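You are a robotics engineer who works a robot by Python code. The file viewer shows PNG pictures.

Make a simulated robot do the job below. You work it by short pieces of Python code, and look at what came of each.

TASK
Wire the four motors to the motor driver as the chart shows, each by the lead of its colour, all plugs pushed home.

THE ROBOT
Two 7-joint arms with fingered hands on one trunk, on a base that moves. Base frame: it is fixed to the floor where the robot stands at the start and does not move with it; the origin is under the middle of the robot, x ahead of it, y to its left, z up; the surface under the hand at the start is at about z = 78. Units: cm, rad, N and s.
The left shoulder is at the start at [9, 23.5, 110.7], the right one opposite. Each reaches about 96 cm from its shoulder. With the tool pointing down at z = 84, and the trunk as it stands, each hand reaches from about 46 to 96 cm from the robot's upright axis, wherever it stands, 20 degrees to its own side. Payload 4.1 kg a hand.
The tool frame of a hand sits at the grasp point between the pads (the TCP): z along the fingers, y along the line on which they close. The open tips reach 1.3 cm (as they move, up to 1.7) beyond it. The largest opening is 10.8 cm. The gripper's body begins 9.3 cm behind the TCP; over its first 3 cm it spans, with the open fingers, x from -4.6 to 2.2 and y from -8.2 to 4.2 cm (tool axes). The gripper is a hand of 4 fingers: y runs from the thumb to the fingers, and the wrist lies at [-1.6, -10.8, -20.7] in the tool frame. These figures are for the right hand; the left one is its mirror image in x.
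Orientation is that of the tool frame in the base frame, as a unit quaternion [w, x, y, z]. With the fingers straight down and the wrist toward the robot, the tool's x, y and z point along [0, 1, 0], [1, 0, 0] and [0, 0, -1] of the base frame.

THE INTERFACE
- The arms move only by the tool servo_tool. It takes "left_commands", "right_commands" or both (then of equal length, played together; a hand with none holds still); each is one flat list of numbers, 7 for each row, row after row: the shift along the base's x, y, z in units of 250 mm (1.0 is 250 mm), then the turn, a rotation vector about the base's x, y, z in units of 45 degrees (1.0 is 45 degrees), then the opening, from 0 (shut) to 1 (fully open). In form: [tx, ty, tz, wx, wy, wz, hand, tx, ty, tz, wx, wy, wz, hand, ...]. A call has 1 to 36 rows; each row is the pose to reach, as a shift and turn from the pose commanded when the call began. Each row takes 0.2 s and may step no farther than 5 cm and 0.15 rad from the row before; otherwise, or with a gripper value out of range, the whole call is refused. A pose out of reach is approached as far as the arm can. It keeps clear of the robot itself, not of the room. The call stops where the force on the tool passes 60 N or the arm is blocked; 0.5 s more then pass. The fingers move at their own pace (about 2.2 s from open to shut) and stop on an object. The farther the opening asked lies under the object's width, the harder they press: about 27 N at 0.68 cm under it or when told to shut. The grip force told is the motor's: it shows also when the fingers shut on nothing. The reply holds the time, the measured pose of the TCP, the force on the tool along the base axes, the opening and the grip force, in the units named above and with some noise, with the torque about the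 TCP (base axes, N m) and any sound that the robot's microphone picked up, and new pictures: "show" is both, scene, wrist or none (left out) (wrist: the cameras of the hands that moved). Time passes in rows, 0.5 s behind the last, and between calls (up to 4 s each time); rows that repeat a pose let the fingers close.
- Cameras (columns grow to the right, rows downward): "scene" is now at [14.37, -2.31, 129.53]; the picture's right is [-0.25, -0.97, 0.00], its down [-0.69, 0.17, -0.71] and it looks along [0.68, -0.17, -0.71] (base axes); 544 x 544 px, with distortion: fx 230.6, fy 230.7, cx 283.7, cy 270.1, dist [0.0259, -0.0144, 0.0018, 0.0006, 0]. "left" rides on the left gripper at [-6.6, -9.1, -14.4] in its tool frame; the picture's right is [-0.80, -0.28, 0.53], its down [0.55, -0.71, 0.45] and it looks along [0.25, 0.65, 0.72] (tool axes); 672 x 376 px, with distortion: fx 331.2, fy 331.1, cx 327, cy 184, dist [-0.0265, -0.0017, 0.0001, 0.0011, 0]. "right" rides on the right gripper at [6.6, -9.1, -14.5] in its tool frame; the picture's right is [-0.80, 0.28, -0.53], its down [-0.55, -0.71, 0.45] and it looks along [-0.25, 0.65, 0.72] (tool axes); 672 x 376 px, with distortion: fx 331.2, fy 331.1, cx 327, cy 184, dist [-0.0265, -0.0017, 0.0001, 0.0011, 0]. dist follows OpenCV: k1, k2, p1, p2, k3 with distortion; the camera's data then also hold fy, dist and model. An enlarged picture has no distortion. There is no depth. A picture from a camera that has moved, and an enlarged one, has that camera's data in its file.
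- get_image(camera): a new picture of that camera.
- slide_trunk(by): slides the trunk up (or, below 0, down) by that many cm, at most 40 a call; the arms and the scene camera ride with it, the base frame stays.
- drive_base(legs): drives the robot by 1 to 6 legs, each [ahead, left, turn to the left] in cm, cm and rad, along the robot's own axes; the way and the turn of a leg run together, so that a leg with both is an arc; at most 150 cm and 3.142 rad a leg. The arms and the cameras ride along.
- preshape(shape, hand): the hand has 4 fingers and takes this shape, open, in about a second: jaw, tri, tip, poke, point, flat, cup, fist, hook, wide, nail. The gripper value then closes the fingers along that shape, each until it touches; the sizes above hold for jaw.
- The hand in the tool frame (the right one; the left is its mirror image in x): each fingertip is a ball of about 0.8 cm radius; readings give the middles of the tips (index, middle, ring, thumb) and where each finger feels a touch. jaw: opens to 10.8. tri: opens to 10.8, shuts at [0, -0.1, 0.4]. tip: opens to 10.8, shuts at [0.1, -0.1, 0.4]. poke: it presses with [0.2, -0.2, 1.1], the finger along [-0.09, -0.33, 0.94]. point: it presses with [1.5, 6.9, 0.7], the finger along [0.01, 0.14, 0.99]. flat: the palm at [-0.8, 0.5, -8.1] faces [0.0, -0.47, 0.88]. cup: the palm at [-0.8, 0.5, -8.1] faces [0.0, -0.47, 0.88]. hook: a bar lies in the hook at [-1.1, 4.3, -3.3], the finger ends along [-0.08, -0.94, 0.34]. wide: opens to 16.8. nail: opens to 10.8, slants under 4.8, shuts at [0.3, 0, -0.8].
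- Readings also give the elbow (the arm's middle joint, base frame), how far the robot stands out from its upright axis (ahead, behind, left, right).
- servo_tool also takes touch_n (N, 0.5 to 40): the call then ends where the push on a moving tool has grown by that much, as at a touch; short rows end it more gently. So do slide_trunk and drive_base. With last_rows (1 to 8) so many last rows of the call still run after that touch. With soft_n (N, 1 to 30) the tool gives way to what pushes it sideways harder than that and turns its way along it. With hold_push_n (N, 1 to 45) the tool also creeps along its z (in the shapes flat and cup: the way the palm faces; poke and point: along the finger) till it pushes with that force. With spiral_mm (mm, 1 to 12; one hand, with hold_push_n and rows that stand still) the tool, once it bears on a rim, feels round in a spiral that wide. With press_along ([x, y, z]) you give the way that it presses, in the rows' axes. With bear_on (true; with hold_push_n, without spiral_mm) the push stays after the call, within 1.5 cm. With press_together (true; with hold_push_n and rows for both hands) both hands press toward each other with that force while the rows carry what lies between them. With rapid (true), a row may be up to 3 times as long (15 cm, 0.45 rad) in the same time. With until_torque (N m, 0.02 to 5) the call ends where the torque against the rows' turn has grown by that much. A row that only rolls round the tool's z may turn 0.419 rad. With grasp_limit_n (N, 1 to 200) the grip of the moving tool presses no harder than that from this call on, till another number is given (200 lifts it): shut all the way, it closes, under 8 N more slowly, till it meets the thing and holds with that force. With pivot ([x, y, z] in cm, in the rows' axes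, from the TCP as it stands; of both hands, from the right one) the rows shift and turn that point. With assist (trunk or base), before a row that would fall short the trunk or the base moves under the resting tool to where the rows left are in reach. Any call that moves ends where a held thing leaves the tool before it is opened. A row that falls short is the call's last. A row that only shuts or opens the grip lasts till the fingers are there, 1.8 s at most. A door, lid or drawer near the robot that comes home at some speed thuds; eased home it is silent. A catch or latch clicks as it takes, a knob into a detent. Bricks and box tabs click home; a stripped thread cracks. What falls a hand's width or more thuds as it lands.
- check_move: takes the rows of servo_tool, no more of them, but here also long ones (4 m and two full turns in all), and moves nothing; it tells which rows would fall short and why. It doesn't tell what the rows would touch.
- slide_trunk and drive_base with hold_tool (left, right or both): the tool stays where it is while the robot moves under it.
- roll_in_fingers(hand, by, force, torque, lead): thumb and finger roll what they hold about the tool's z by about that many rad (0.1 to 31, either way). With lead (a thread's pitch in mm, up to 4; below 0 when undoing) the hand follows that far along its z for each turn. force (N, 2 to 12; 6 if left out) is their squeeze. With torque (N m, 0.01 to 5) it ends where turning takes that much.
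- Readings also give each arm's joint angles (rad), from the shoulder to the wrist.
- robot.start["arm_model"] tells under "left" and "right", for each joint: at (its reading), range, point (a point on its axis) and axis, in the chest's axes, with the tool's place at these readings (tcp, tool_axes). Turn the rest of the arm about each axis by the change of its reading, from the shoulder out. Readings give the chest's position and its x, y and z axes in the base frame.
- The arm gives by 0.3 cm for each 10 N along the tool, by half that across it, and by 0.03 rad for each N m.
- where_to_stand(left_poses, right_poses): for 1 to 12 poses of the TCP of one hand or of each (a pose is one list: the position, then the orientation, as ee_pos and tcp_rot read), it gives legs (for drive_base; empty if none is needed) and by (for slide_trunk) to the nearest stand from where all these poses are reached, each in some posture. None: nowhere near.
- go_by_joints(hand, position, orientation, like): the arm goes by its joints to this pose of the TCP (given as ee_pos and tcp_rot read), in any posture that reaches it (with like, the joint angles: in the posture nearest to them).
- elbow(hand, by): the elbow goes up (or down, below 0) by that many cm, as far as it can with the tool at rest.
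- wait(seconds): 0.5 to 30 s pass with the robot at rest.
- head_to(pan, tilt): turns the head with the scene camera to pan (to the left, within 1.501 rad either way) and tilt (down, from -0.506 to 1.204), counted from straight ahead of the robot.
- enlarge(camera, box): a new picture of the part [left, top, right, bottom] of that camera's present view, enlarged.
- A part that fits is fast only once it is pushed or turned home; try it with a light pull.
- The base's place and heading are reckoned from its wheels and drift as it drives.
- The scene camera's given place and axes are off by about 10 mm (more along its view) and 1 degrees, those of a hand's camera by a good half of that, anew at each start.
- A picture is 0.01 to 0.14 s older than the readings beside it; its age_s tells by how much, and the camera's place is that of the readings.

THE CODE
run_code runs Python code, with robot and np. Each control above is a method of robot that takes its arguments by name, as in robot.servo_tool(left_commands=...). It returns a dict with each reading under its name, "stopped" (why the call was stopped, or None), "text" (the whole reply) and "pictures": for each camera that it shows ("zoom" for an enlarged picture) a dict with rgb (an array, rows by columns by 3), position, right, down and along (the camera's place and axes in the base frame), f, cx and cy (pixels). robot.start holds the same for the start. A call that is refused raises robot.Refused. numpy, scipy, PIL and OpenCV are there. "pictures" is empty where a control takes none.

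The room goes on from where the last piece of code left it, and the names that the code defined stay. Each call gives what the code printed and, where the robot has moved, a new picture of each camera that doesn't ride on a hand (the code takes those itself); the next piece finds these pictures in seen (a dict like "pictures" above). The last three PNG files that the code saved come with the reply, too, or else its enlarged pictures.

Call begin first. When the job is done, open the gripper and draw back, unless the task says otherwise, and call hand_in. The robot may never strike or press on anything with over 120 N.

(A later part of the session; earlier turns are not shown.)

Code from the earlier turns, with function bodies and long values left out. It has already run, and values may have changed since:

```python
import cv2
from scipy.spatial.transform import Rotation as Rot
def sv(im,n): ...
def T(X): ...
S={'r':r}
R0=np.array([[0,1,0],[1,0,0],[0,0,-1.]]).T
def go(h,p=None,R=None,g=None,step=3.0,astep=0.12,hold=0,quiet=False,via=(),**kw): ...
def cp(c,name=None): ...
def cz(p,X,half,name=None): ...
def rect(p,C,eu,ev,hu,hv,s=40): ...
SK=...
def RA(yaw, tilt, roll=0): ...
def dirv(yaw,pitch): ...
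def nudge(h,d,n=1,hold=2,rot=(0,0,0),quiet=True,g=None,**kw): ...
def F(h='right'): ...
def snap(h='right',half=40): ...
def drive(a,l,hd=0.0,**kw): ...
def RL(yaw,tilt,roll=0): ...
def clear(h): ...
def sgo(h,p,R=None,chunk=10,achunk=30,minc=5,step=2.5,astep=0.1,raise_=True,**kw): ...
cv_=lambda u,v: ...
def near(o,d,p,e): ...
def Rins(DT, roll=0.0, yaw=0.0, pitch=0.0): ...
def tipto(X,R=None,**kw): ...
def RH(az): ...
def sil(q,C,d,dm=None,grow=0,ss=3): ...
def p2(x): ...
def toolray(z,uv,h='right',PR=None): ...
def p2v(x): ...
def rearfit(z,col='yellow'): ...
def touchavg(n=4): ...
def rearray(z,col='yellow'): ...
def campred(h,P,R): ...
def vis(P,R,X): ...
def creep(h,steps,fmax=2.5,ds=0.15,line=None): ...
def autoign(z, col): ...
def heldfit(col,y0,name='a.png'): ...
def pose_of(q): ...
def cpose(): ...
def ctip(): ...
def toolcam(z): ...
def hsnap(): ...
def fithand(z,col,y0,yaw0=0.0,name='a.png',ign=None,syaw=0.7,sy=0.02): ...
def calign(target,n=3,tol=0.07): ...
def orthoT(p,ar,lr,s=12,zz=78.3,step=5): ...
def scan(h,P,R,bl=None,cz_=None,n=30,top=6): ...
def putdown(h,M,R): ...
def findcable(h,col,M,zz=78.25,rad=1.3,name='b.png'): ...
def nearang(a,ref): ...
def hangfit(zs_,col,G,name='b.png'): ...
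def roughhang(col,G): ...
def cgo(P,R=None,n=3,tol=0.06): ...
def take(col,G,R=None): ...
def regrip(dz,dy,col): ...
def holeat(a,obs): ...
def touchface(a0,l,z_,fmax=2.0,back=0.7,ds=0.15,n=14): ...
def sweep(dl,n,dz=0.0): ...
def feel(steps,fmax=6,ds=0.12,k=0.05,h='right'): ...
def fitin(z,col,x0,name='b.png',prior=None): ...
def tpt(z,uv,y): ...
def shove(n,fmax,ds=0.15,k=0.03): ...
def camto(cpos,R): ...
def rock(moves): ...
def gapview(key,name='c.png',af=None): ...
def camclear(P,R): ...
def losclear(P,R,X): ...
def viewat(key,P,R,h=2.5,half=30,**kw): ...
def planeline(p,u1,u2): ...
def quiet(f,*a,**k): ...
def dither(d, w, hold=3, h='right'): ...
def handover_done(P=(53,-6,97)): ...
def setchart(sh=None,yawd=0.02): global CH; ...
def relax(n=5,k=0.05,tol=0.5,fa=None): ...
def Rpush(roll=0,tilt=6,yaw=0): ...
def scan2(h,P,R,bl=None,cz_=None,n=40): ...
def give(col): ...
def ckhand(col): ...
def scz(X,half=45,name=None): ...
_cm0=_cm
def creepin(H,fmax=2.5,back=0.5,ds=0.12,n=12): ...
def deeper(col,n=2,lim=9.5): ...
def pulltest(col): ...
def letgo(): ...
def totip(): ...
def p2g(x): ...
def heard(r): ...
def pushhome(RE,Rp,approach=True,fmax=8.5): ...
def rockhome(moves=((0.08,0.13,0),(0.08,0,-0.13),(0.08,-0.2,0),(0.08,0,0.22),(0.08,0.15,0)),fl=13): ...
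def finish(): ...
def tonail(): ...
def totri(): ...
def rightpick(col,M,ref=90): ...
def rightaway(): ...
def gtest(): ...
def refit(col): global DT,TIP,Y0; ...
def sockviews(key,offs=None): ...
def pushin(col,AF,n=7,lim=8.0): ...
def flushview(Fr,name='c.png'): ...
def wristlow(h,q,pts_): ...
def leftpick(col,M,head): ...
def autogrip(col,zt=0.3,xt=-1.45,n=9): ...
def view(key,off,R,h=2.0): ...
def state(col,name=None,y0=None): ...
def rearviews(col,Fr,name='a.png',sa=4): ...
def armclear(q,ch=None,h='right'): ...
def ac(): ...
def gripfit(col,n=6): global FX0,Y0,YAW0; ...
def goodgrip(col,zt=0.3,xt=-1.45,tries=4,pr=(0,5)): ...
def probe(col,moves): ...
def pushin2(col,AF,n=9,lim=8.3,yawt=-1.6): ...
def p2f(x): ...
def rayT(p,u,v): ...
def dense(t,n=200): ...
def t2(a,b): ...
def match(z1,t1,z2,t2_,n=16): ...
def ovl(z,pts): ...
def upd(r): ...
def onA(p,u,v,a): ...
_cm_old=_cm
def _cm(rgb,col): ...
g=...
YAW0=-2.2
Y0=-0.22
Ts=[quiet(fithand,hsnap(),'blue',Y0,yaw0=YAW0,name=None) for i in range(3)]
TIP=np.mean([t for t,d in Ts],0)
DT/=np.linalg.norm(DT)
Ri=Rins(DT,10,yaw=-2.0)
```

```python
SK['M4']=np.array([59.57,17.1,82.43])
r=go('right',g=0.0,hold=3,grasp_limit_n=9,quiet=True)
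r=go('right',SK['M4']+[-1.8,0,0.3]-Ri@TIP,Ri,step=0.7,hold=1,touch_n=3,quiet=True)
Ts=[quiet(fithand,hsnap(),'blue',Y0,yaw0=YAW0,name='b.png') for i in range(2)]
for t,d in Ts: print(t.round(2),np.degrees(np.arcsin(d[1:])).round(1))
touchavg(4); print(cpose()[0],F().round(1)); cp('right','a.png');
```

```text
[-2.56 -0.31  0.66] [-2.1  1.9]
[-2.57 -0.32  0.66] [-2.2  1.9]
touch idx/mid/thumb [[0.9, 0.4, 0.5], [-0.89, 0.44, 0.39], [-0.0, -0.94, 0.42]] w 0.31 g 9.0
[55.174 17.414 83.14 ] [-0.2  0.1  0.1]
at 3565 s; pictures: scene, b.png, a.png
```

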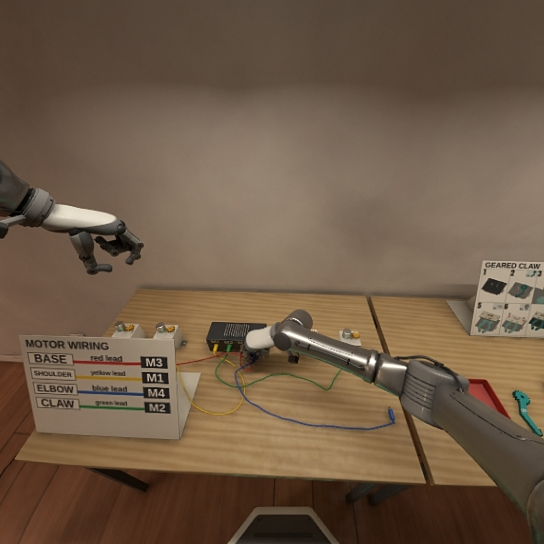

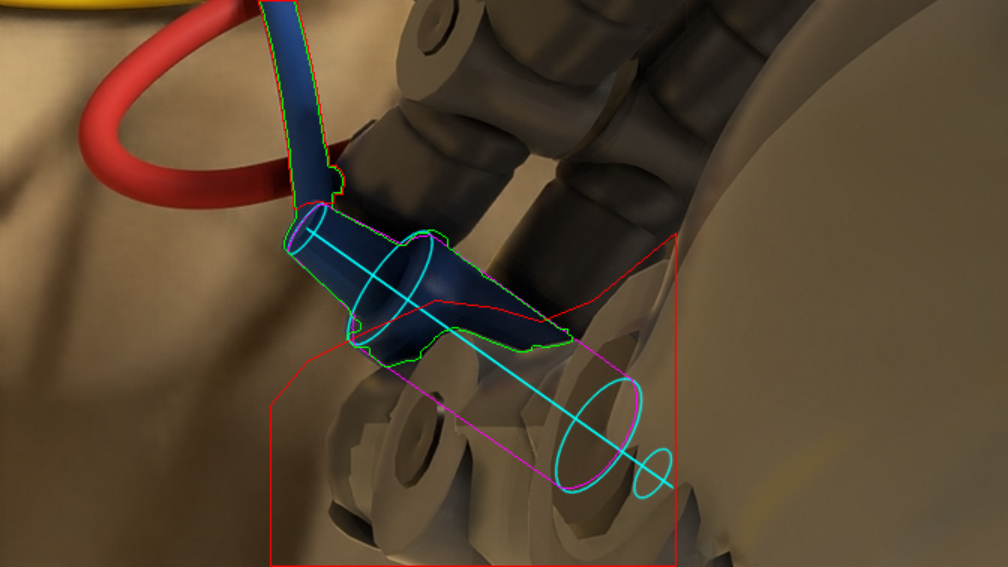

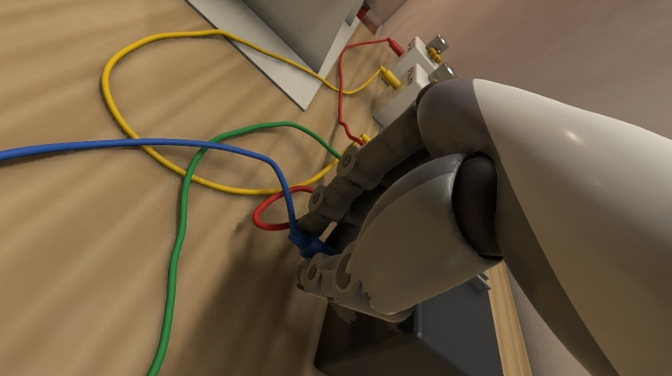

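```python
Y0=-0.26
Ts=[quiet(fithand,hsnap(),'blue',Y0,yaw0=YAW0,name='b.png') for i in range(2)]
for t,d in Ts: print(t.round(2),np.degrees(np.arcsin(d[1:])).round(1))
TIP=np.mean([t for t,d in Ts],0); DT=np.mean([d for t,d in Ts],0); DT/=np.linalg.norm(DT)
Ri=Rins(DT,10,yaw=-2.0,pitch=1.0); print(Rot.from_matrix(Ri@R0.T).as_euler('ZYX',degrees=True).round(1))
creepin(SK['M4'],fmax=1.8); st=state('blue',name='a.png'); print(S['r']['right_gripper_width'])
```

```text
[-2.55 -0.35  0.62] [-2.1  2.2]
[-2.55 -0.35  0.63] [-2.   2.5]
[90.2 -9.9 -3.7]
tip [59.106 17.232 82.341]
[59.31 17.19 82.36] [ 0.2 -0.1 -0. ] None []
[59.16 17.03 82.1 ] [-0.3  0.   0.1] None []
[59.45 17.2  82.3 ] [0.1 0.2 0.1] None []
[59.66 17.08 82.47] [-0.4  0.   0.1] None []
[59.63 17.11 82.42] [-0.5 -0.6 -0. ] None []
[59.68 17.16 82.44] [-2.  -0.2 -0.4] None []
tip [59.68 17.14 82.37] yaw/pitch [-2.2 -0.1] tooltip [-2.54 -0.38  0.69] F [-2.  -0.2 -0.4] g 8.7 [0.55, 0.41, None, 0.4] []
0.31
at 3577 s; pictures: scene, b.png, a.png
```

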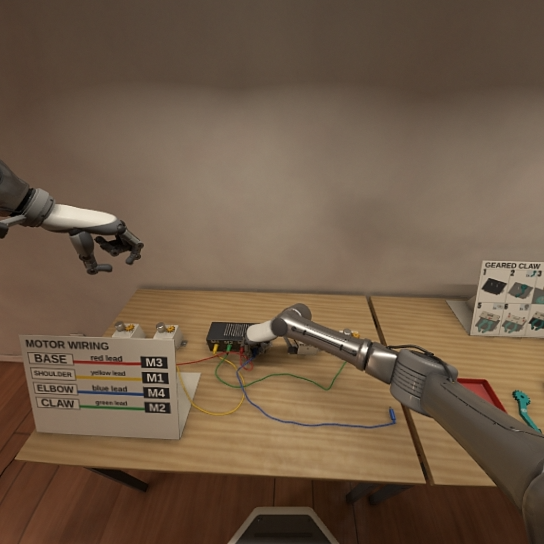

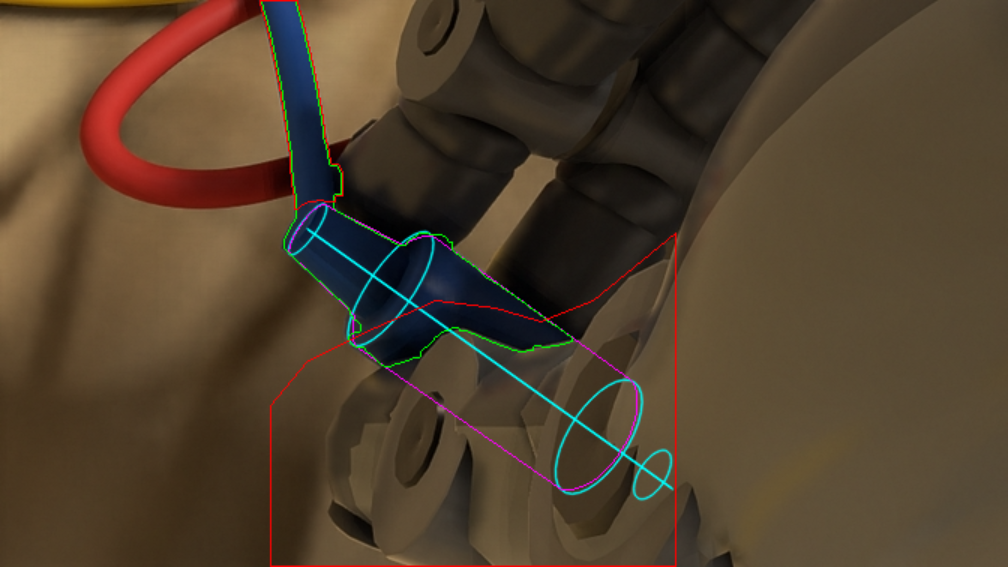

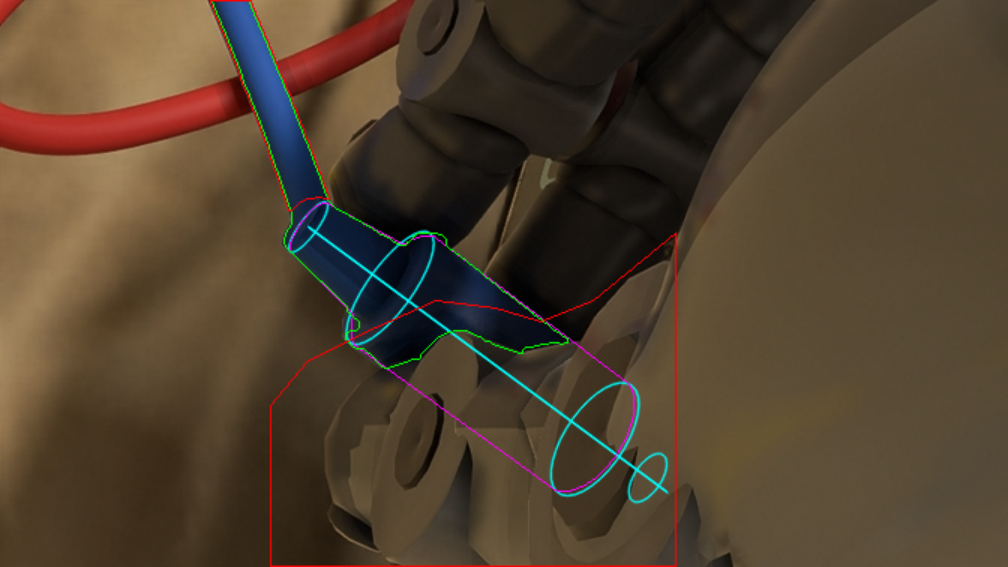

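```python
probe('blue',[[0.03,0.15,0],[0.0,-0.3,0],[0,0.15,0.15],[0,0,-0.3],[0,0,0.15]])
```

```text
[0.03 0.15 0.  ] tip [59.89 17.22 82.36] yaw/pitch [-1.6 -2.1] tooltip [-2.53 -0.36  0.8 ] F [-2.6 -1.3  0.3] g 9.7 [0.52, 0.41, None, 0.4] []
[ 0.  -0.3  0. ] tip [59.78 17.06 82.4 ] yaw/pitch [-1.7 -0.2] tooltip [-2.53 -0.35  0.71] F [-1.3  0.3  0.1] g 9.2 [0.48, 0.45, None, 0.38] []
[0.   0.15 0.15] tip [59.88 17.13 82.42] yaw/pitch [-1.3 -3.8] tooltip [-2.54 -0.37  0.9 ] F [-1.6 -0.5  0.1] g 9.2 [0.54, 0.48, None, 0.37] []
[ 0.   0.  -0.3] tip [59.92 17.12 82.44] yaw/pitch [-1.8 -0.1] tooltip [-2.54 -0.36  0.71] F [-1.  -0.3  0.1] g 9.4 [0.52, 0.32, None, 0.38] []
[0.   0.   0.15] tip [59.85 17.1  82.32] yaw/pitch [-1.9 -0.7] tooltip [-2.55 -0.36  0.75] F [-1.1 -0.1 -0.2] g 9.3 [0.45, 0.41, None, 0.54] []
at 3583 s; pictures: scene, a.png
```

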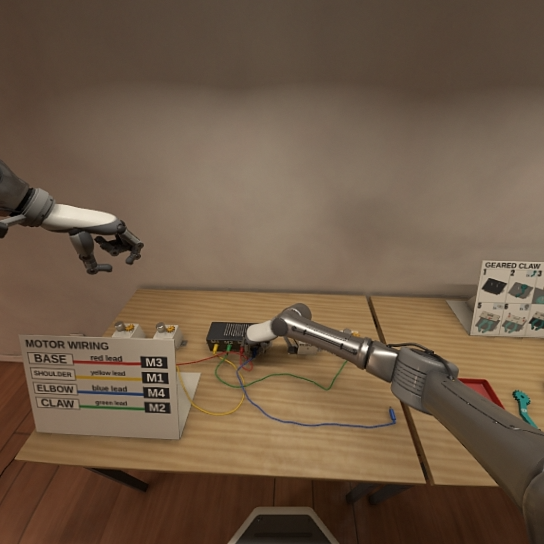

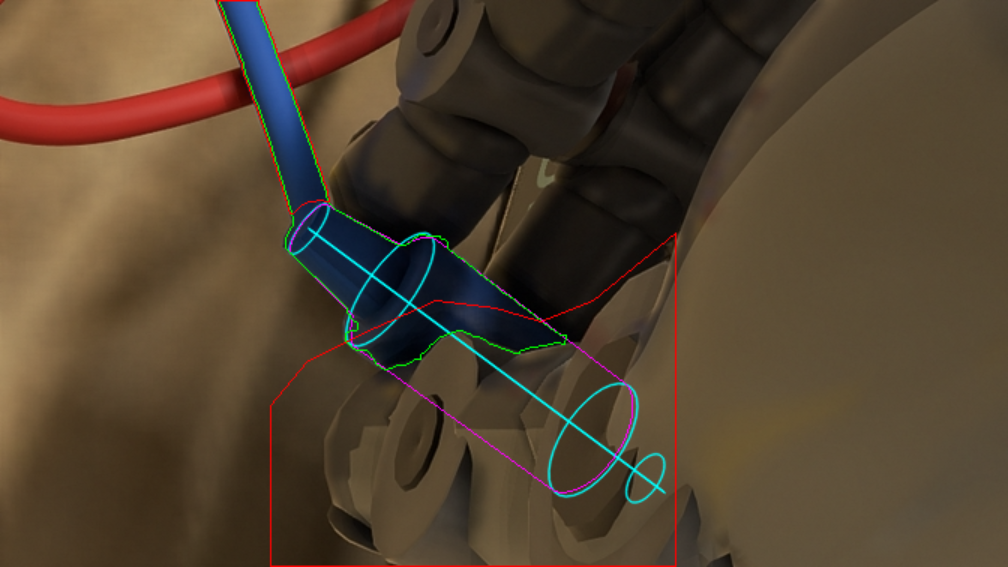

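```python
st=pushin2('blue',59.57)
```

```text
tip [59.85 17.13 82.29] yaw/pitch [-1.3 -1.3] tooltip [-2.54 -0.34  0.78] F [-1.1 -0.1 -0.2] g 9.3 [0.45, 0.41, None, 0.54] []
tip [59.84 17.13 82.31] yaw/pitch [-1.4 -1.2] tooltip [-2.54 -0.34  0.77] F [-0.9  0.1 -0. ] g 9.2 [0.47, 0.43, None, 0.48] []
tip [59.85 17.1  82.32] yaw/pitch [-2.  -0.1] tooltip [-2.52 -0.36  0.71] F [-3.  -0.3  0. ] g 8.9 [0.49, 0.44, None, 0.3] []
tip [60.04 17.03 82.39] yaw/pitch [-1.9  1.1] tooltip [-2.51 -0.35  0.66] F [-4.7 -0.2  0.3] g 9.4 [0.51, 0.36, None, 0.43] []
tip [60.01 17.12 82.4 ] yaw/pitch [-1.7  0.6] tooltip [-2.5  -0.35  0.67] F [-6.  -0.3  0.2] g 8.9 [0.57, 0.41, None, 0.36] []
tip [60.18 17.13 82.26] yaw/pitch [-2.1  0.2] tooltip [-2.48 -0.36  0.7 ] F [-7.2 -0.  -0.2] g 8.8 [0.54, 0.5, None, 0.38] []
tip [60.21 17.11 82.28] yaw/pitch [-2.7  1.3] tooltip [-2.47 -0.38  0.64] F [-8.6 -0.2  0.3] g 9.0 [0.51, 0.45, None, 0.39] []
at 3588 s; pictures: scene, a.png
```

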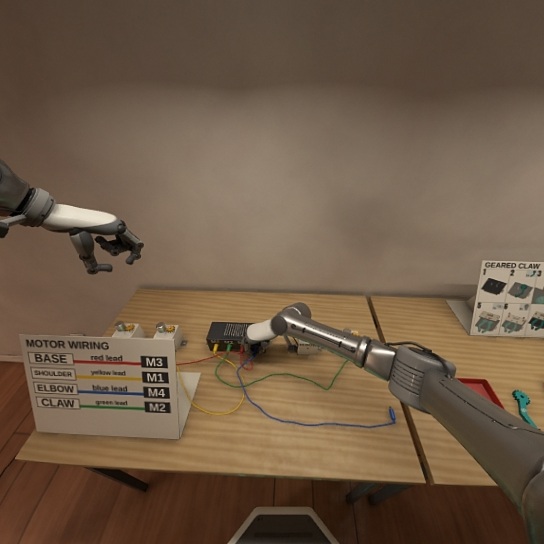

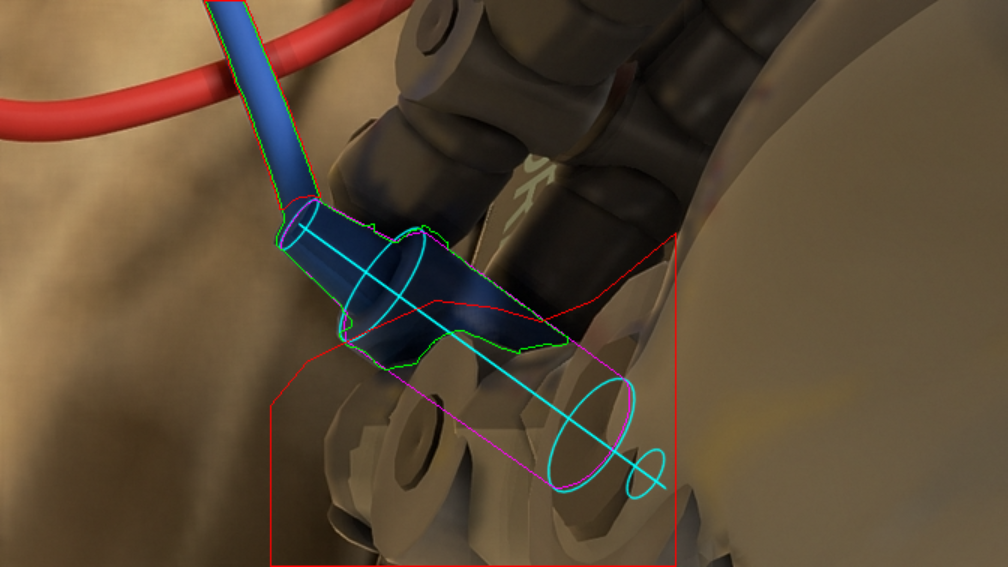

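```python
deeper('blue',n=1)
st=pulltest('blue')
```

```text
[60.31 17.   82.47] [-9.8  0.3 -0.3] 0.32 8.9 [0.54, 0.4, None, 0.46] []
tip [60.22 17.02 82.4 ] yaw/pitch [-1.6  0. ] tooltip [-2.46 -0.34  0.69] F [-9.8  0.3 -0.3] g 8.9 [0.54, 0.4, None, 0.46] []
[60.3  17.02 82.5 ] [-7.5 -0.1  0. ]
[60.19 17.13 82.38] [-5.5 -0.1  0.6]
[60.18 17.11 82.39] [-3.5  0.5 -0.2]
[60.13 17.14 82.57] [0.2 0.7 0.2]
[60.09 17.14 82.56] [ 3.3  0.3 -0.1]
tip [60.14 17.21 82.4 ] yaw/pitch [-0.4 -1.6] tooltip [-2.58 -0.31  0.8 ] F [ 3.3  0.3 -0.1] g 8.9 [0.51, 0.48, None, 0.47] []
at 3593 s; pictures: scene, a.png
```

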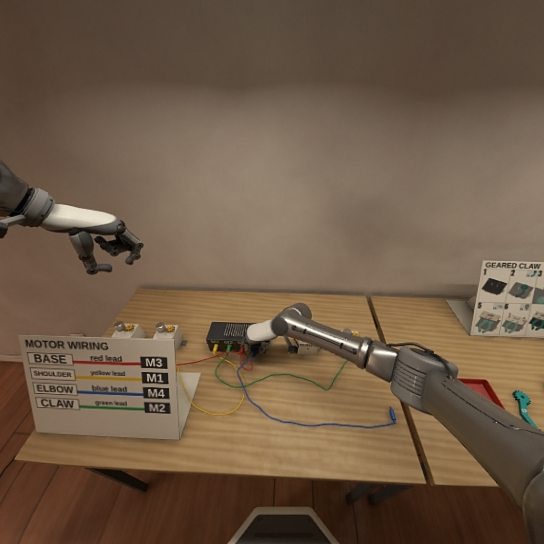

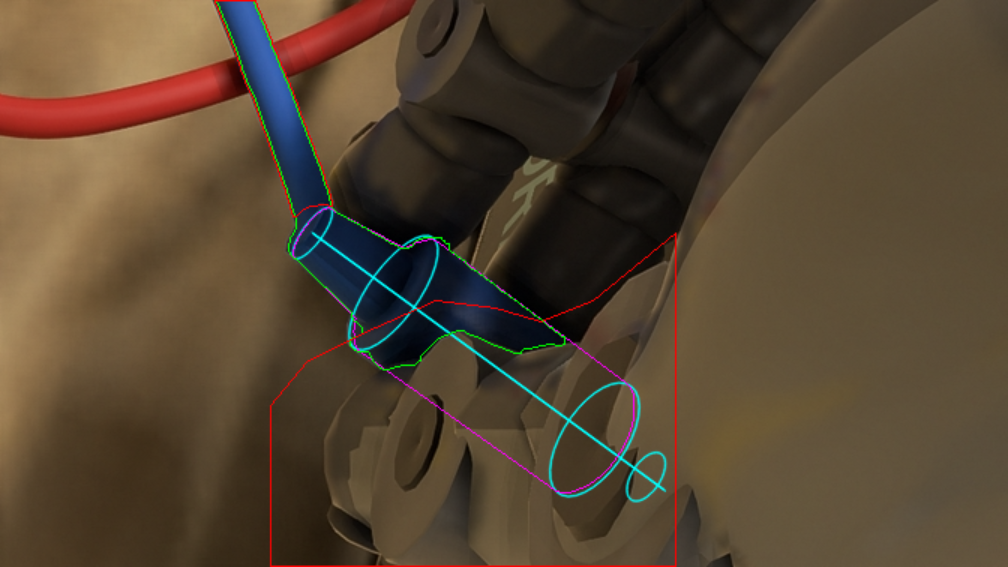

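```python
r=nudge('right',[0.1,0,0],hold=3); print(F().round(1))
letgo(); im0=snap('right',70)['rgb']
r=nudge('right',[-0.5,-1.5,10],n=6,hold=0,touch_n=4)
totip(); sv(im0,'b.png')
xF,RE,zs=rearviews('blue',[59.25,17.1,82.42])
```

```text
[3.  0.4 0.2]
[0.7 0.5 0.2]
right [56.15  4.88 91.49] [74.8 -0.1 -0.1] elb [ 32. -32. 114.] q [ 0.74  0.58 -1.02  1.75  1.05 -0.96 -0.22] {'upper': 62.9, 'fore': 35.9, 'cam': 37.1, 'hand': 28.8} []
right [56.21 19.77 93.5 ] [74.9 14.8 -0. ] elb [ 39. -15. 117.] q [ 1.01  0.19 -1.16  1.43  0.98 -1.2   0.01] {'upper': 46.7, 'fore': 18.6, 'cam': 19.0, 'hand': 13.3} []
front [59.151 17.014 82.635 -1.355 -0.115] 11.301745868508341
rear [55.492 17.101 82.642]
at 3623 s; pictures: scene, b.png, a.png
```

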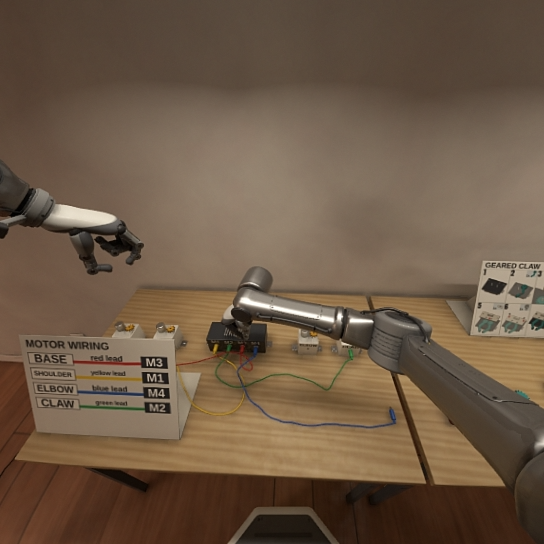

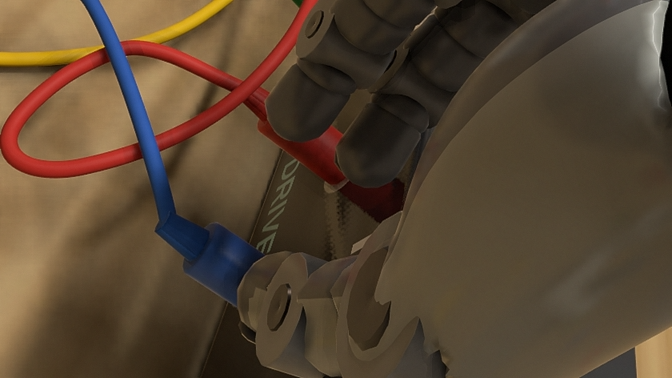

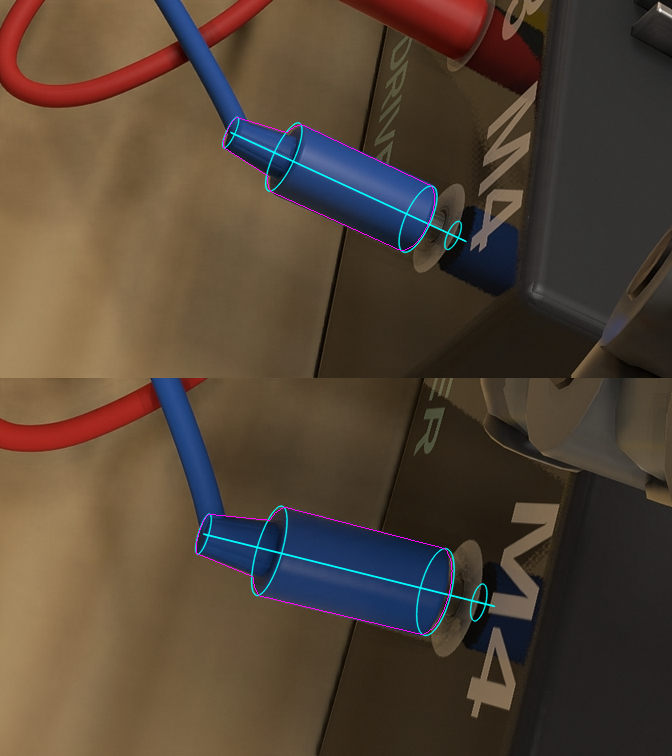

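```python
RE=np.array([55.58,17.15,82.47]); Rp=Rpush(10,5,-2.0)
ok=pushhome(RE,Rp); print(ok)
if not ok: ok=rockhome(); print(ok)
```

```text
right [54.6  17.13 86.92] [ 88.3 -10.   -5.4] elb [ 33. -24. 112.] q [ 0.75  0.37 -1.14  1.54  1.11 -0.72 -0.51] {'upper': 55.4, 'fore': 26.4, 'cam': 29.1, 'hand': 18.6} []
at [54.483 17.055 82.919] want [54.418 17.213 82.892]
[54.59 17.06 82.88] [-0.3 -0.  -0.2] []
[54.68 17.18 82.88] [-0.4 -0.1  0.1] []
[54.87 17.17 82.9 ] [-0.1  0.1  0.1] []
[54.82 17.19 82.88] [-0.2  0.1 -0.2] []
[55.1  17.25 82.9 ] [-1.9 -0.2 -0.1] []
[55.14 17.22 82.88] [-4.  -0.1  0.2] []
[55.21 17.15 82.95] [-5.8 -0.2  0.5] []
[55.31 17.19 82.87] [-8.1 -0.1 -0. ] []
[55.41 17.25 82.88] [-10.7   0.5  -0. ] []
False
[0.08 0.13 0.  ] [55.43 17.48 82.89] [-10.4   0.2  -0.2] []
[ 0.08  0.   -0.13] [55.54 17.51 82.67] [-10.9  -0.2   0.2] []
   SOUND heard: snap
[ 0.08 -0.2   0.  ] [55.62 17.35 82.76] [-9.3 -0.1  0.4] ['heard: snap']
True
at 3646 s; pictures: scene
```

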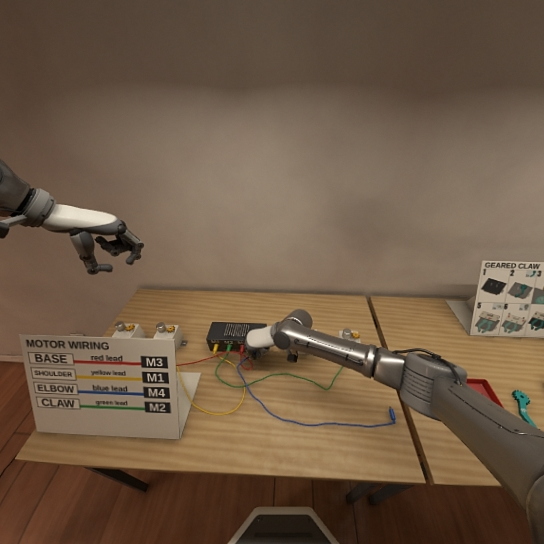

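```python
finish()
r=nudge('right',[0,-1,6],n=4,hold=0,touch_n=4)
Fr=np.array([59.65,17.1,82.43]); z=flushview(Fr,'c.png'); p=cp('right','a.png'); z=cz(p,[58.7,22,82.43],31,'b.png')
```

```text
[55.71 17.26 82.68] [-10.7   0.2   0.8] 0.02 24.9 None []
[55.76 17.15 82.61] [-13.    0.6   0.5] 0.02 24.9 None []
right [64.07 13.76 93.72] [89.9 14.9 -0.2] elb [ 41. -16. 122.] q [ 1.13  0.24 -1.16  1.15  1.32 -1.15 -0.55] {'upper': 47.9, 'fore': 27.0, 'cam': 27.8, 'hand': 22.0} []
at 3659 s; pictures: scene, c.png, a.png, b.png
```

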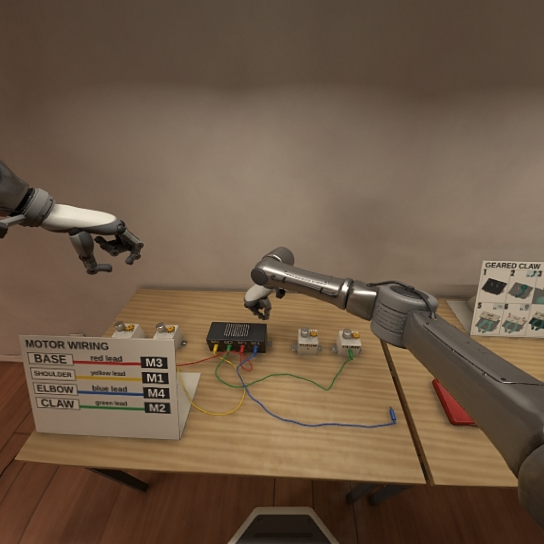

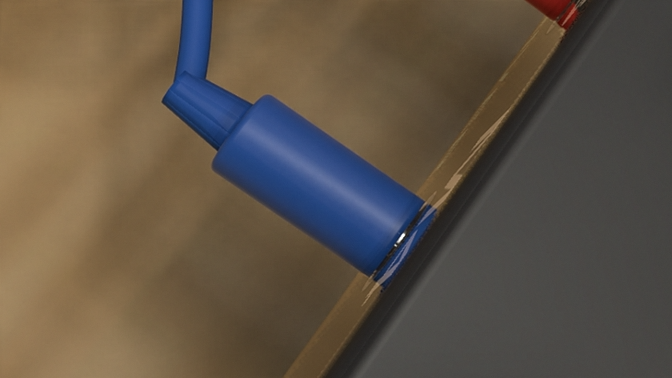

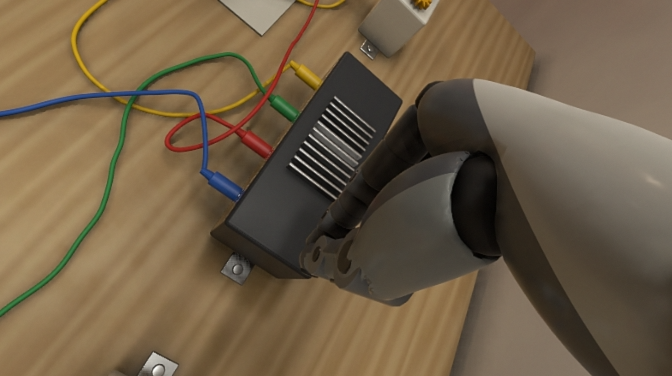

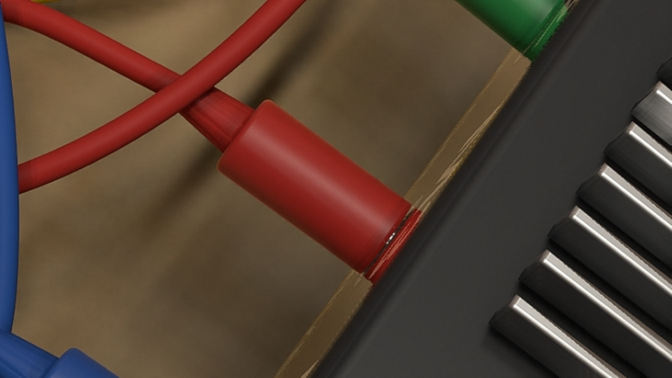

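```python
def seatview(Fr,yaw=-2.0,da=-0.6,dl=-8.4,move=True):
    Fr=np.array(Fr,float); Rv=RA(90,0,-15)
    if move: r=quiet(sgo,'right',camto([Fr[0]+da,Fr[1]+dl,109.5],Rv),Rv,hold=1,chunk=15,touch_n=5); upd(robot.wait(seconds=0.5))
    p=cp('right'); z=cz(p,Fr+[-1.4,0,0],31); u=dirv(yaw,0); v=np.array([u[1],-u[0],0])
    return rect(z,Fr-1.5*u,u,v,2.8,1.2,100),T(p['position'])
ims=[]
for k,(a,l) in dict(M4=(59.65,17.1),M3=(59.82,21.9),M2=(60.0,26.7),M1=(60.15,31.5)).items():
    im,c=seatview([a,l,82.45]); print(k,c.round(2),clear('right')); ims.append(im)
sv(np.vstack(ims),'a.png')
```

```text
M4 [ 58.93   8.68 109.59] {'upper': 46.6, 'fore': 27.9, 'cam': 28.4, 'hand': 23.1}
M3 [ 59.33  13.83 109.64] {'upper': 41.2, 'fore': 24.2, 'cam': 23.8, 'hand': 19.8}
M2 [ 59.6   18.35 109.31] {'upper': 34.3, 'fore': 20.9, 'cam': 20.0, 'hand': 17.2}
M1 [ 59.6   18.33 109.31] {'upper': 34.3, 'fore': 20.8, 'cam': 19.9, 'hand': 17.2}
at 3670 s; pictures: scene, a.png
```

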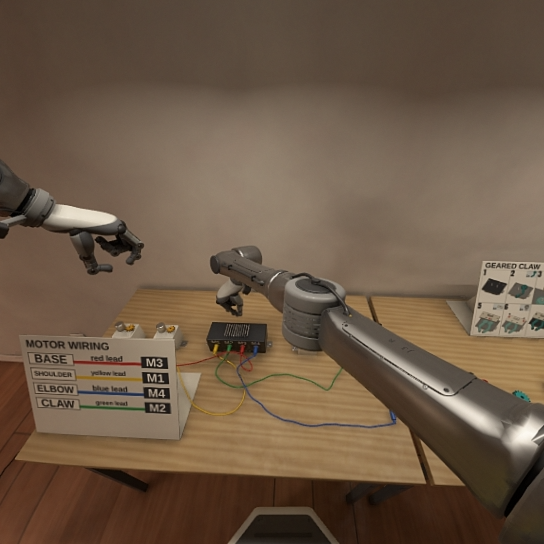

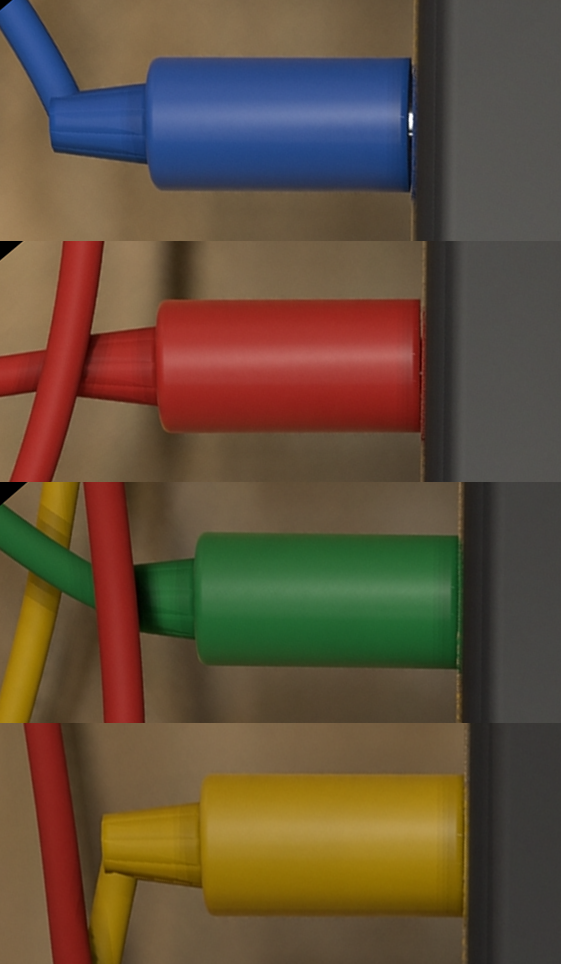

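```python
r=sgo('right',[56,5,100],RA(70,0,0),touch_n=5)
r=sgo('right',[46,-14,100],RA(40,0,0),touch_n=5); tonail(); upd(robot.wait(seconds=0.5))
p=cp('right','a.png'); sv(orthoT(p,[25,52],[-28,10],s=18),'b.png')
```

```text
right [56.09  5.01 99.88] [69.5  0.1  0.2] elb [ 36. -36. 122.] q [ 0.96  0.74 -1.19  1.93  1.07 -0.89  0.13] {'upper': 65.8, 'fore': 38.0, 'cam': 37.8, 'hand': 28.7} []
right [ 46.08 -13.8   99.91] [39.8  0.   0.3] elb [ 19. -50. 124.] q [ 0.47  1.18 -0.99  2.36  0.6  -0.92  0.66] {'upper': 72.7, 'fore': 54.1, 'cam': 52.4, 'hand': 47.1} []
at 3695 s; pictures: scene, a.png, b.png
```

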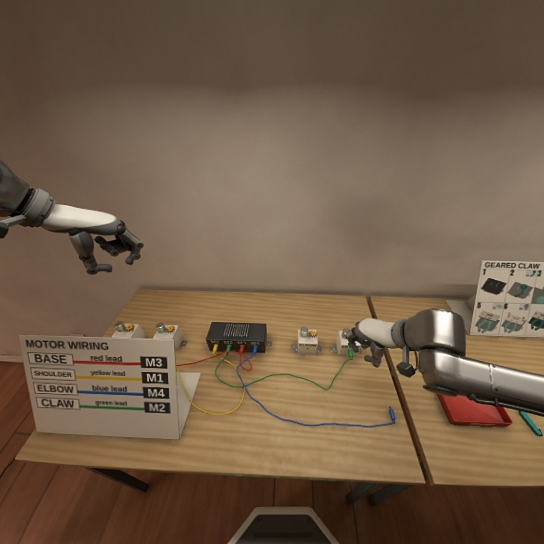

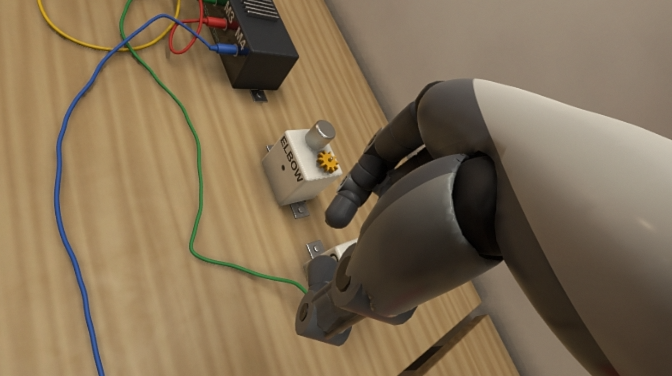

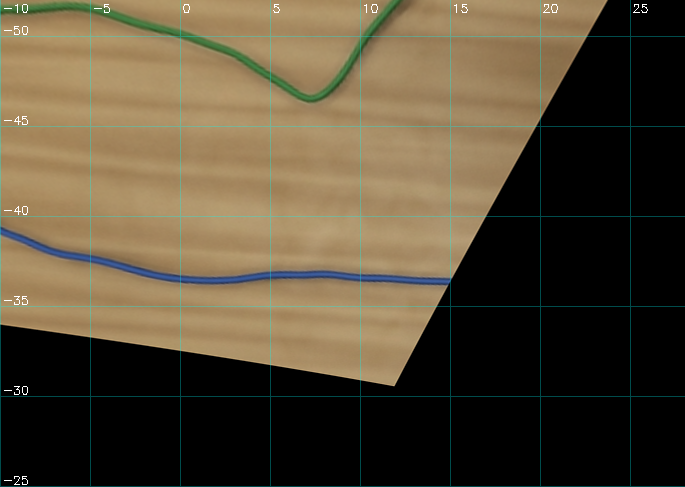

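```python
r=drive(-14,7,0.0)
r=sgo('right',[36,-19,94],RA(8,2,1),touch_n=5,hold=1); upd(robot.wait(seconds=0.5))
p=cp('right','a.png'); sv(orthoT(p,[28,46],[-30,0],s=22),'b.png')
```

```text
stopped: None t 3697.3
  left P [ 40.12  41.81 125.93] ypr [-50.   -0.1  -0. ] F [ 0.9  1.  -0.5] Tq [ 0.03 -0.01 -0.01] w 2.51 g 0.1 elb [  4.  65. 152.]
  right P [ 34.28 -14.23  99.88] ypr [39.8  0.   0.3] F [-0.3 -0.7 -0.8] Tq [-0.03 -0.01  0.03] w 2.03 g 0.2 elb [  7. -50. 124.]
base [-14.202   6.762  -0.009]
right [ 36.03 -19.    93.96] [ 7.9 -1.4 -1.9] elb [  2. -47. 115.] q [ 0.24  0.99 -0.89  2.23  0.17 -1.17  1.08] {'upper': 78.8, 'fore': 55.8, 'cam': 52.3, 'hand': 52.8} []
at 3702 s; pictures: scene, a.png, b.png
```

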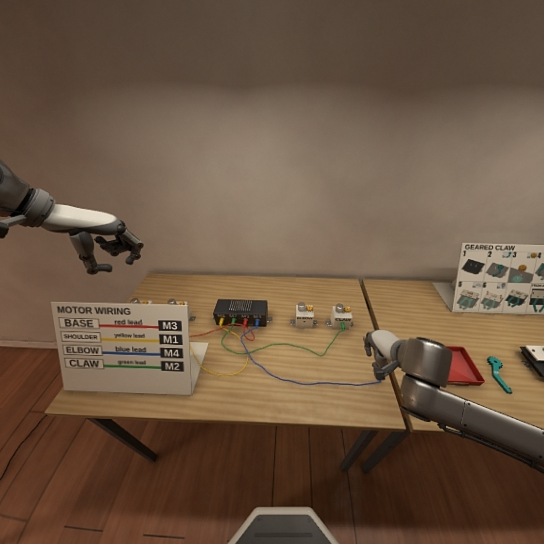

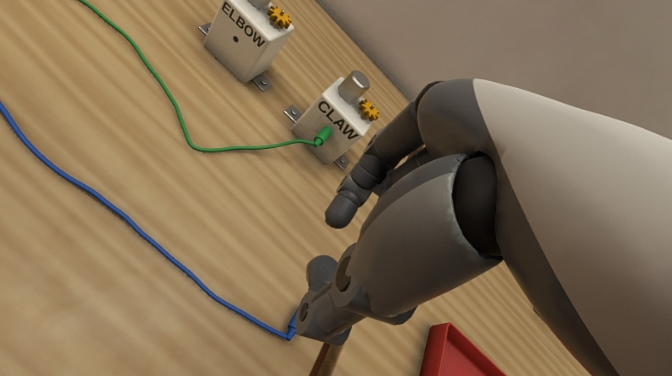

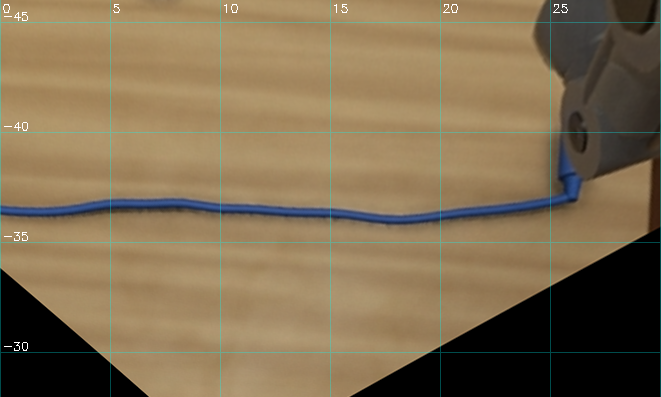

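```python
Rpk=rightpick('blue',[36.1,-19.2],ref=0)
```

```text
cable at [ 36.134 -19.195] dir 96.0 width 0.38
right [ 36.01 -19.17  87.12] [ 5.8 -1.  -1.7] elb [  1. -45. 112.] q [ 0.19  0.9  -0.92  2.05  0.06 -1.05  1.1 ] {'upper': 78.4, 'fore': 54.5, 'cam': 50.8, 'hand': 52.6} []
cable at [ 35.965 -19.204] dir 96.3 width 0.39
yaw 6.346549659882498
[ 35.936 -19.132  78.963] {'upper': 77.7, 'fore': 53.2, 'cam': 49.5, 'hand': 52.4}
at 3715 s; pictures: scene, b.png, a.png
```

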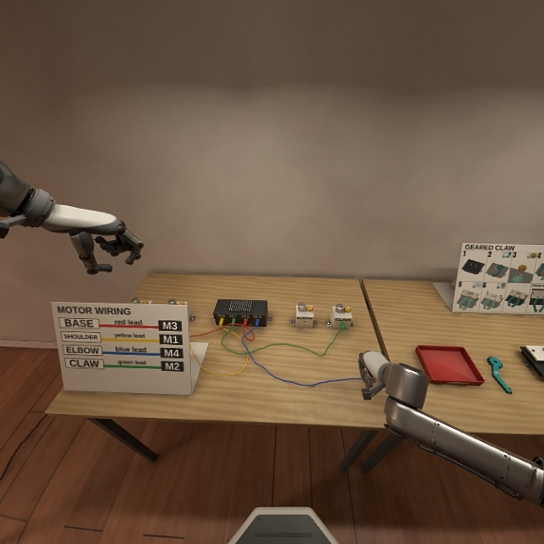

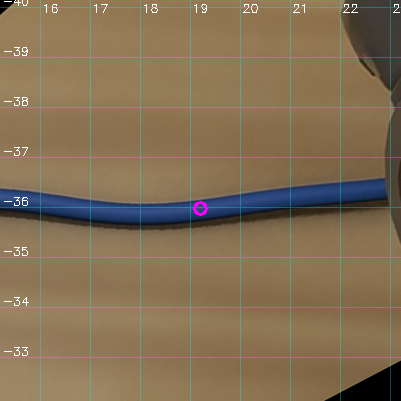

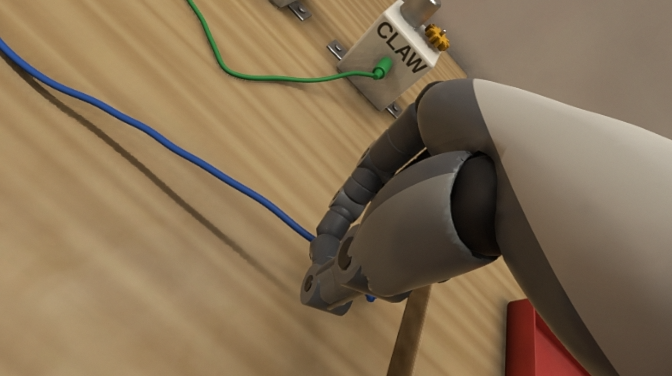

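```python
r=sgo('right',[36.5,-14,89],RA(35,2,1),step=1.2,touch_n=5)
r=sgo('right',[40,-5,88],RA(88,2,1),step=1.2,touch_n=5)
r=go('right',[38.5,-4,83],RA(88,2,1),step=0.8,quiet=True)
putdown('right',[37.5,-4],RA(88,2,1)); r=nudge('right',[0,0,6],n=4,hold=1); cp('right','a.png')
r=sgo('right',[38,-16,100],RA(85,0,0),chunk=25,step=3)
r=sgo('right',[34,-38,106],RA(90,0,0),chunk=25,step=3.5); totri()
r=drive(-2,7,0.0)
```

```text
right [ 36.5  -14.19  88.84] [35.1 -1.  -2. ] elb [  6. -47. 117.] q [ 0.39  1.01 -1.11  2.08  0.3  -0.79  0.74] {'upper': 78.3, 'fore': 54.0, 'cam': 52.6, 'hand': 47.5} []
right [40.17 -5.   88.09] [87.9 -0.9 -2.1] elb [ 26. -38. 130.] q [ 1.18  0.88 -1.81  1.83  1.51 -0.3  -0.49] {'upper': 73.2, 'fore': 45.9, 'cam': 50.9, 'hand': 37.1} []
stopped: stopped in row 6 (right hand): the force on the tool changed by as much as was asked; the commanded pose now lies on the row's line, as far along as the tool got t 3729.6
  right P [37.66 -3.98 78.26] ypr [88.1 -0.8 -1.9] F [ 0.  -0.3  0.3] Tq [0.01 0.02 0.02] w 0.02 g 5.2 elb [ 25. -36. 123.]
  >> right_touch: [[0.71, 0.29, 0.2], -, -, -]
  >> right joints allow a turn about the tool's z of: [0.0, 0.0]
  >> stopped in row 6 (right hand): the force on the tool changed by as much as was asked; the commanded pose now lies on the row's line, as far along as the tool got
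right [ 38.03 -15.99  99.97] [85.3 -0.3 -0.1] elb [ 17. -47. 140.] q [ 1.25  1.26 -1.66  2.06  1.87 -0.52 -0.76] {'upper': 78.3, 'fore': 58.8, 'cam': 63.3, 'hand': 49.1} []
right [ 34.1  -37.87 106.1 ] [90.   0.1  0.1] elb [  6. -53. 144.] q [ 1.15  1.62 -1.47  1.82  2.39 -1.   -1.51] {'upper': 81.9, 'fore': 81.5, 'cam': 86.4, 'hand': 71.7} []
stopped: None t 3743.6
  left P [ 52.43  41.97 125.99] ypr [-49.9  -0.1  -0. ] F [-0.3 -0.6  0.4] Tq [ 0.03 -0.05  0.01] w 2.51 g 0.0 elb [ 16.  65. 151.]
  right P [ 46.38 -37.78 106.09] ypr [90.   0.   0.2] F [-0.5 -0.2  0.3] Tq [-0.01 -0.02  0.  ] w 2.77 g 0.1 elb [ 18. -52. 144.]
base [-1.752  7.288 -0.008]
at 3744 s; pictures: scene, a.png
```

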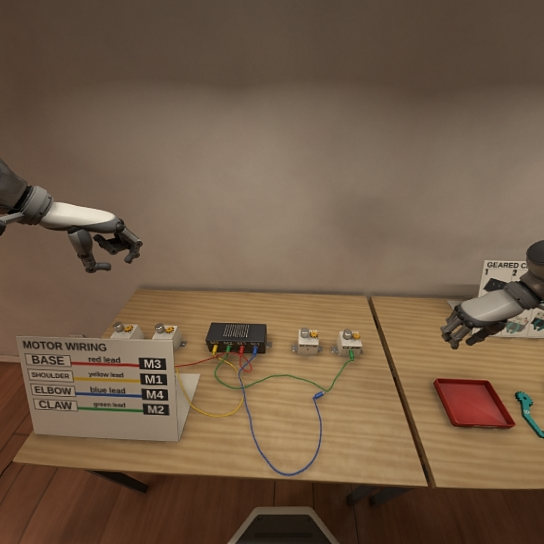

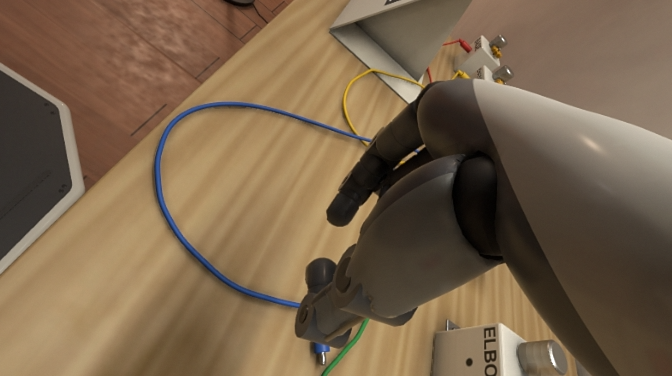

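```python
r=sgo('left',[52,20,120],RL(-75,0),chunk=15,touch_n=5)
r=sgo('left',[48,-2,99],RL(-90,0),chunk=15,touch_n=5,hold=1); upd(robot.wait(seconds=0.5))
p=cp('left','a.png'); sv(orthoT(p,[28,56],[-18,12],s=20),'b.png')
```

```text
left [ 52.09  19.92 119.89] [-75.    0.5  -0. ] elb [ 32.  57. 151.] q [ 1.77  1.24 -1.9   1.9  -0.86  0.6   2.4 ] {'upper': 41.7, 'fore': 29.2, 'cam': 30.9, 'hand': 24.3} []
left [47.97 -1.98 98.85] [-90.2   0.1  -0. ] elb [ 45.  36. 139.] q [ 1.56  0.52 -1.99  1.6  -0.98  0.26  2.43] {'upper': 26.5, 'fore': 20.6, 'cam': 29.2, 'hand': 27.0} []
at 3769 s; pictures: scene, a.png, b.png
```

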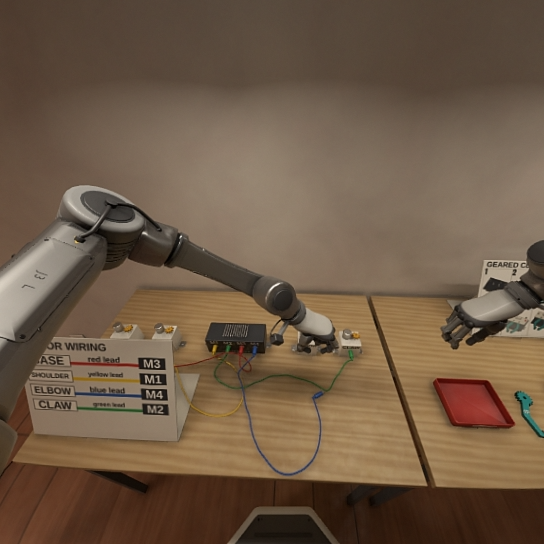

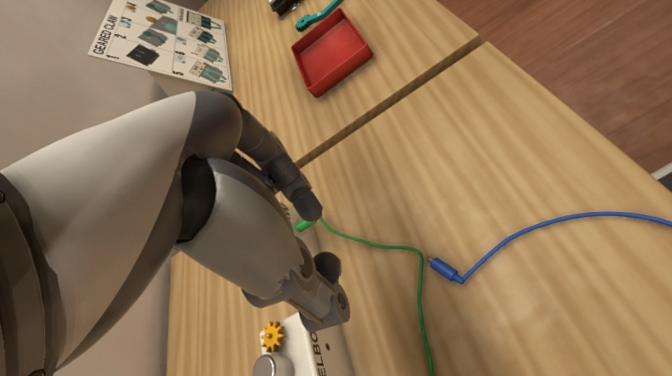

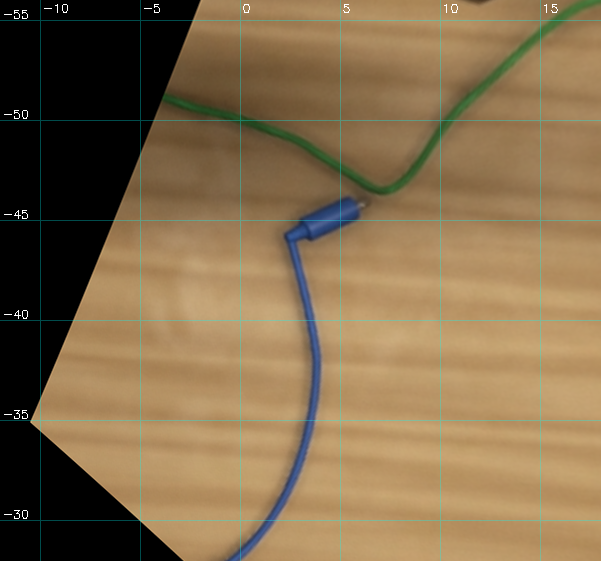

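```python
leftpick('blue',[39.8,-3.6],12)
```

```text
cable at [39.787 -3.518] dir -169.1 width 0.39
left [39.65 -3.64 86.07] [-79.2  -2.2   2.2] elb [ 45.  26. 134.] q [ 1.55  0.22 -2.42  1.7  -0.57 -0.44  2.31] {'upper': 23.4, 'fore': 18.3, 'cam': 32.3, 'hand': 25.8} []
cable at [39.811 -3.614] dir -168.9 width 0.41
yaw -78.87357821733747
predicted [ 1.33  0.18 -2.39  1.46 -0.68 -0.36  2.3 ] {'upper': 15.5, 'fore': 13.1, 'cam': 30.8, 'hand': 24.6}
[39.754 -3.548 78.993] {'upper': 14.2, 'fore': 12.1, 'cam': 30.8, 'hand': 24.7}
at 3785 s; pictures: scene, b.png, a.png
```

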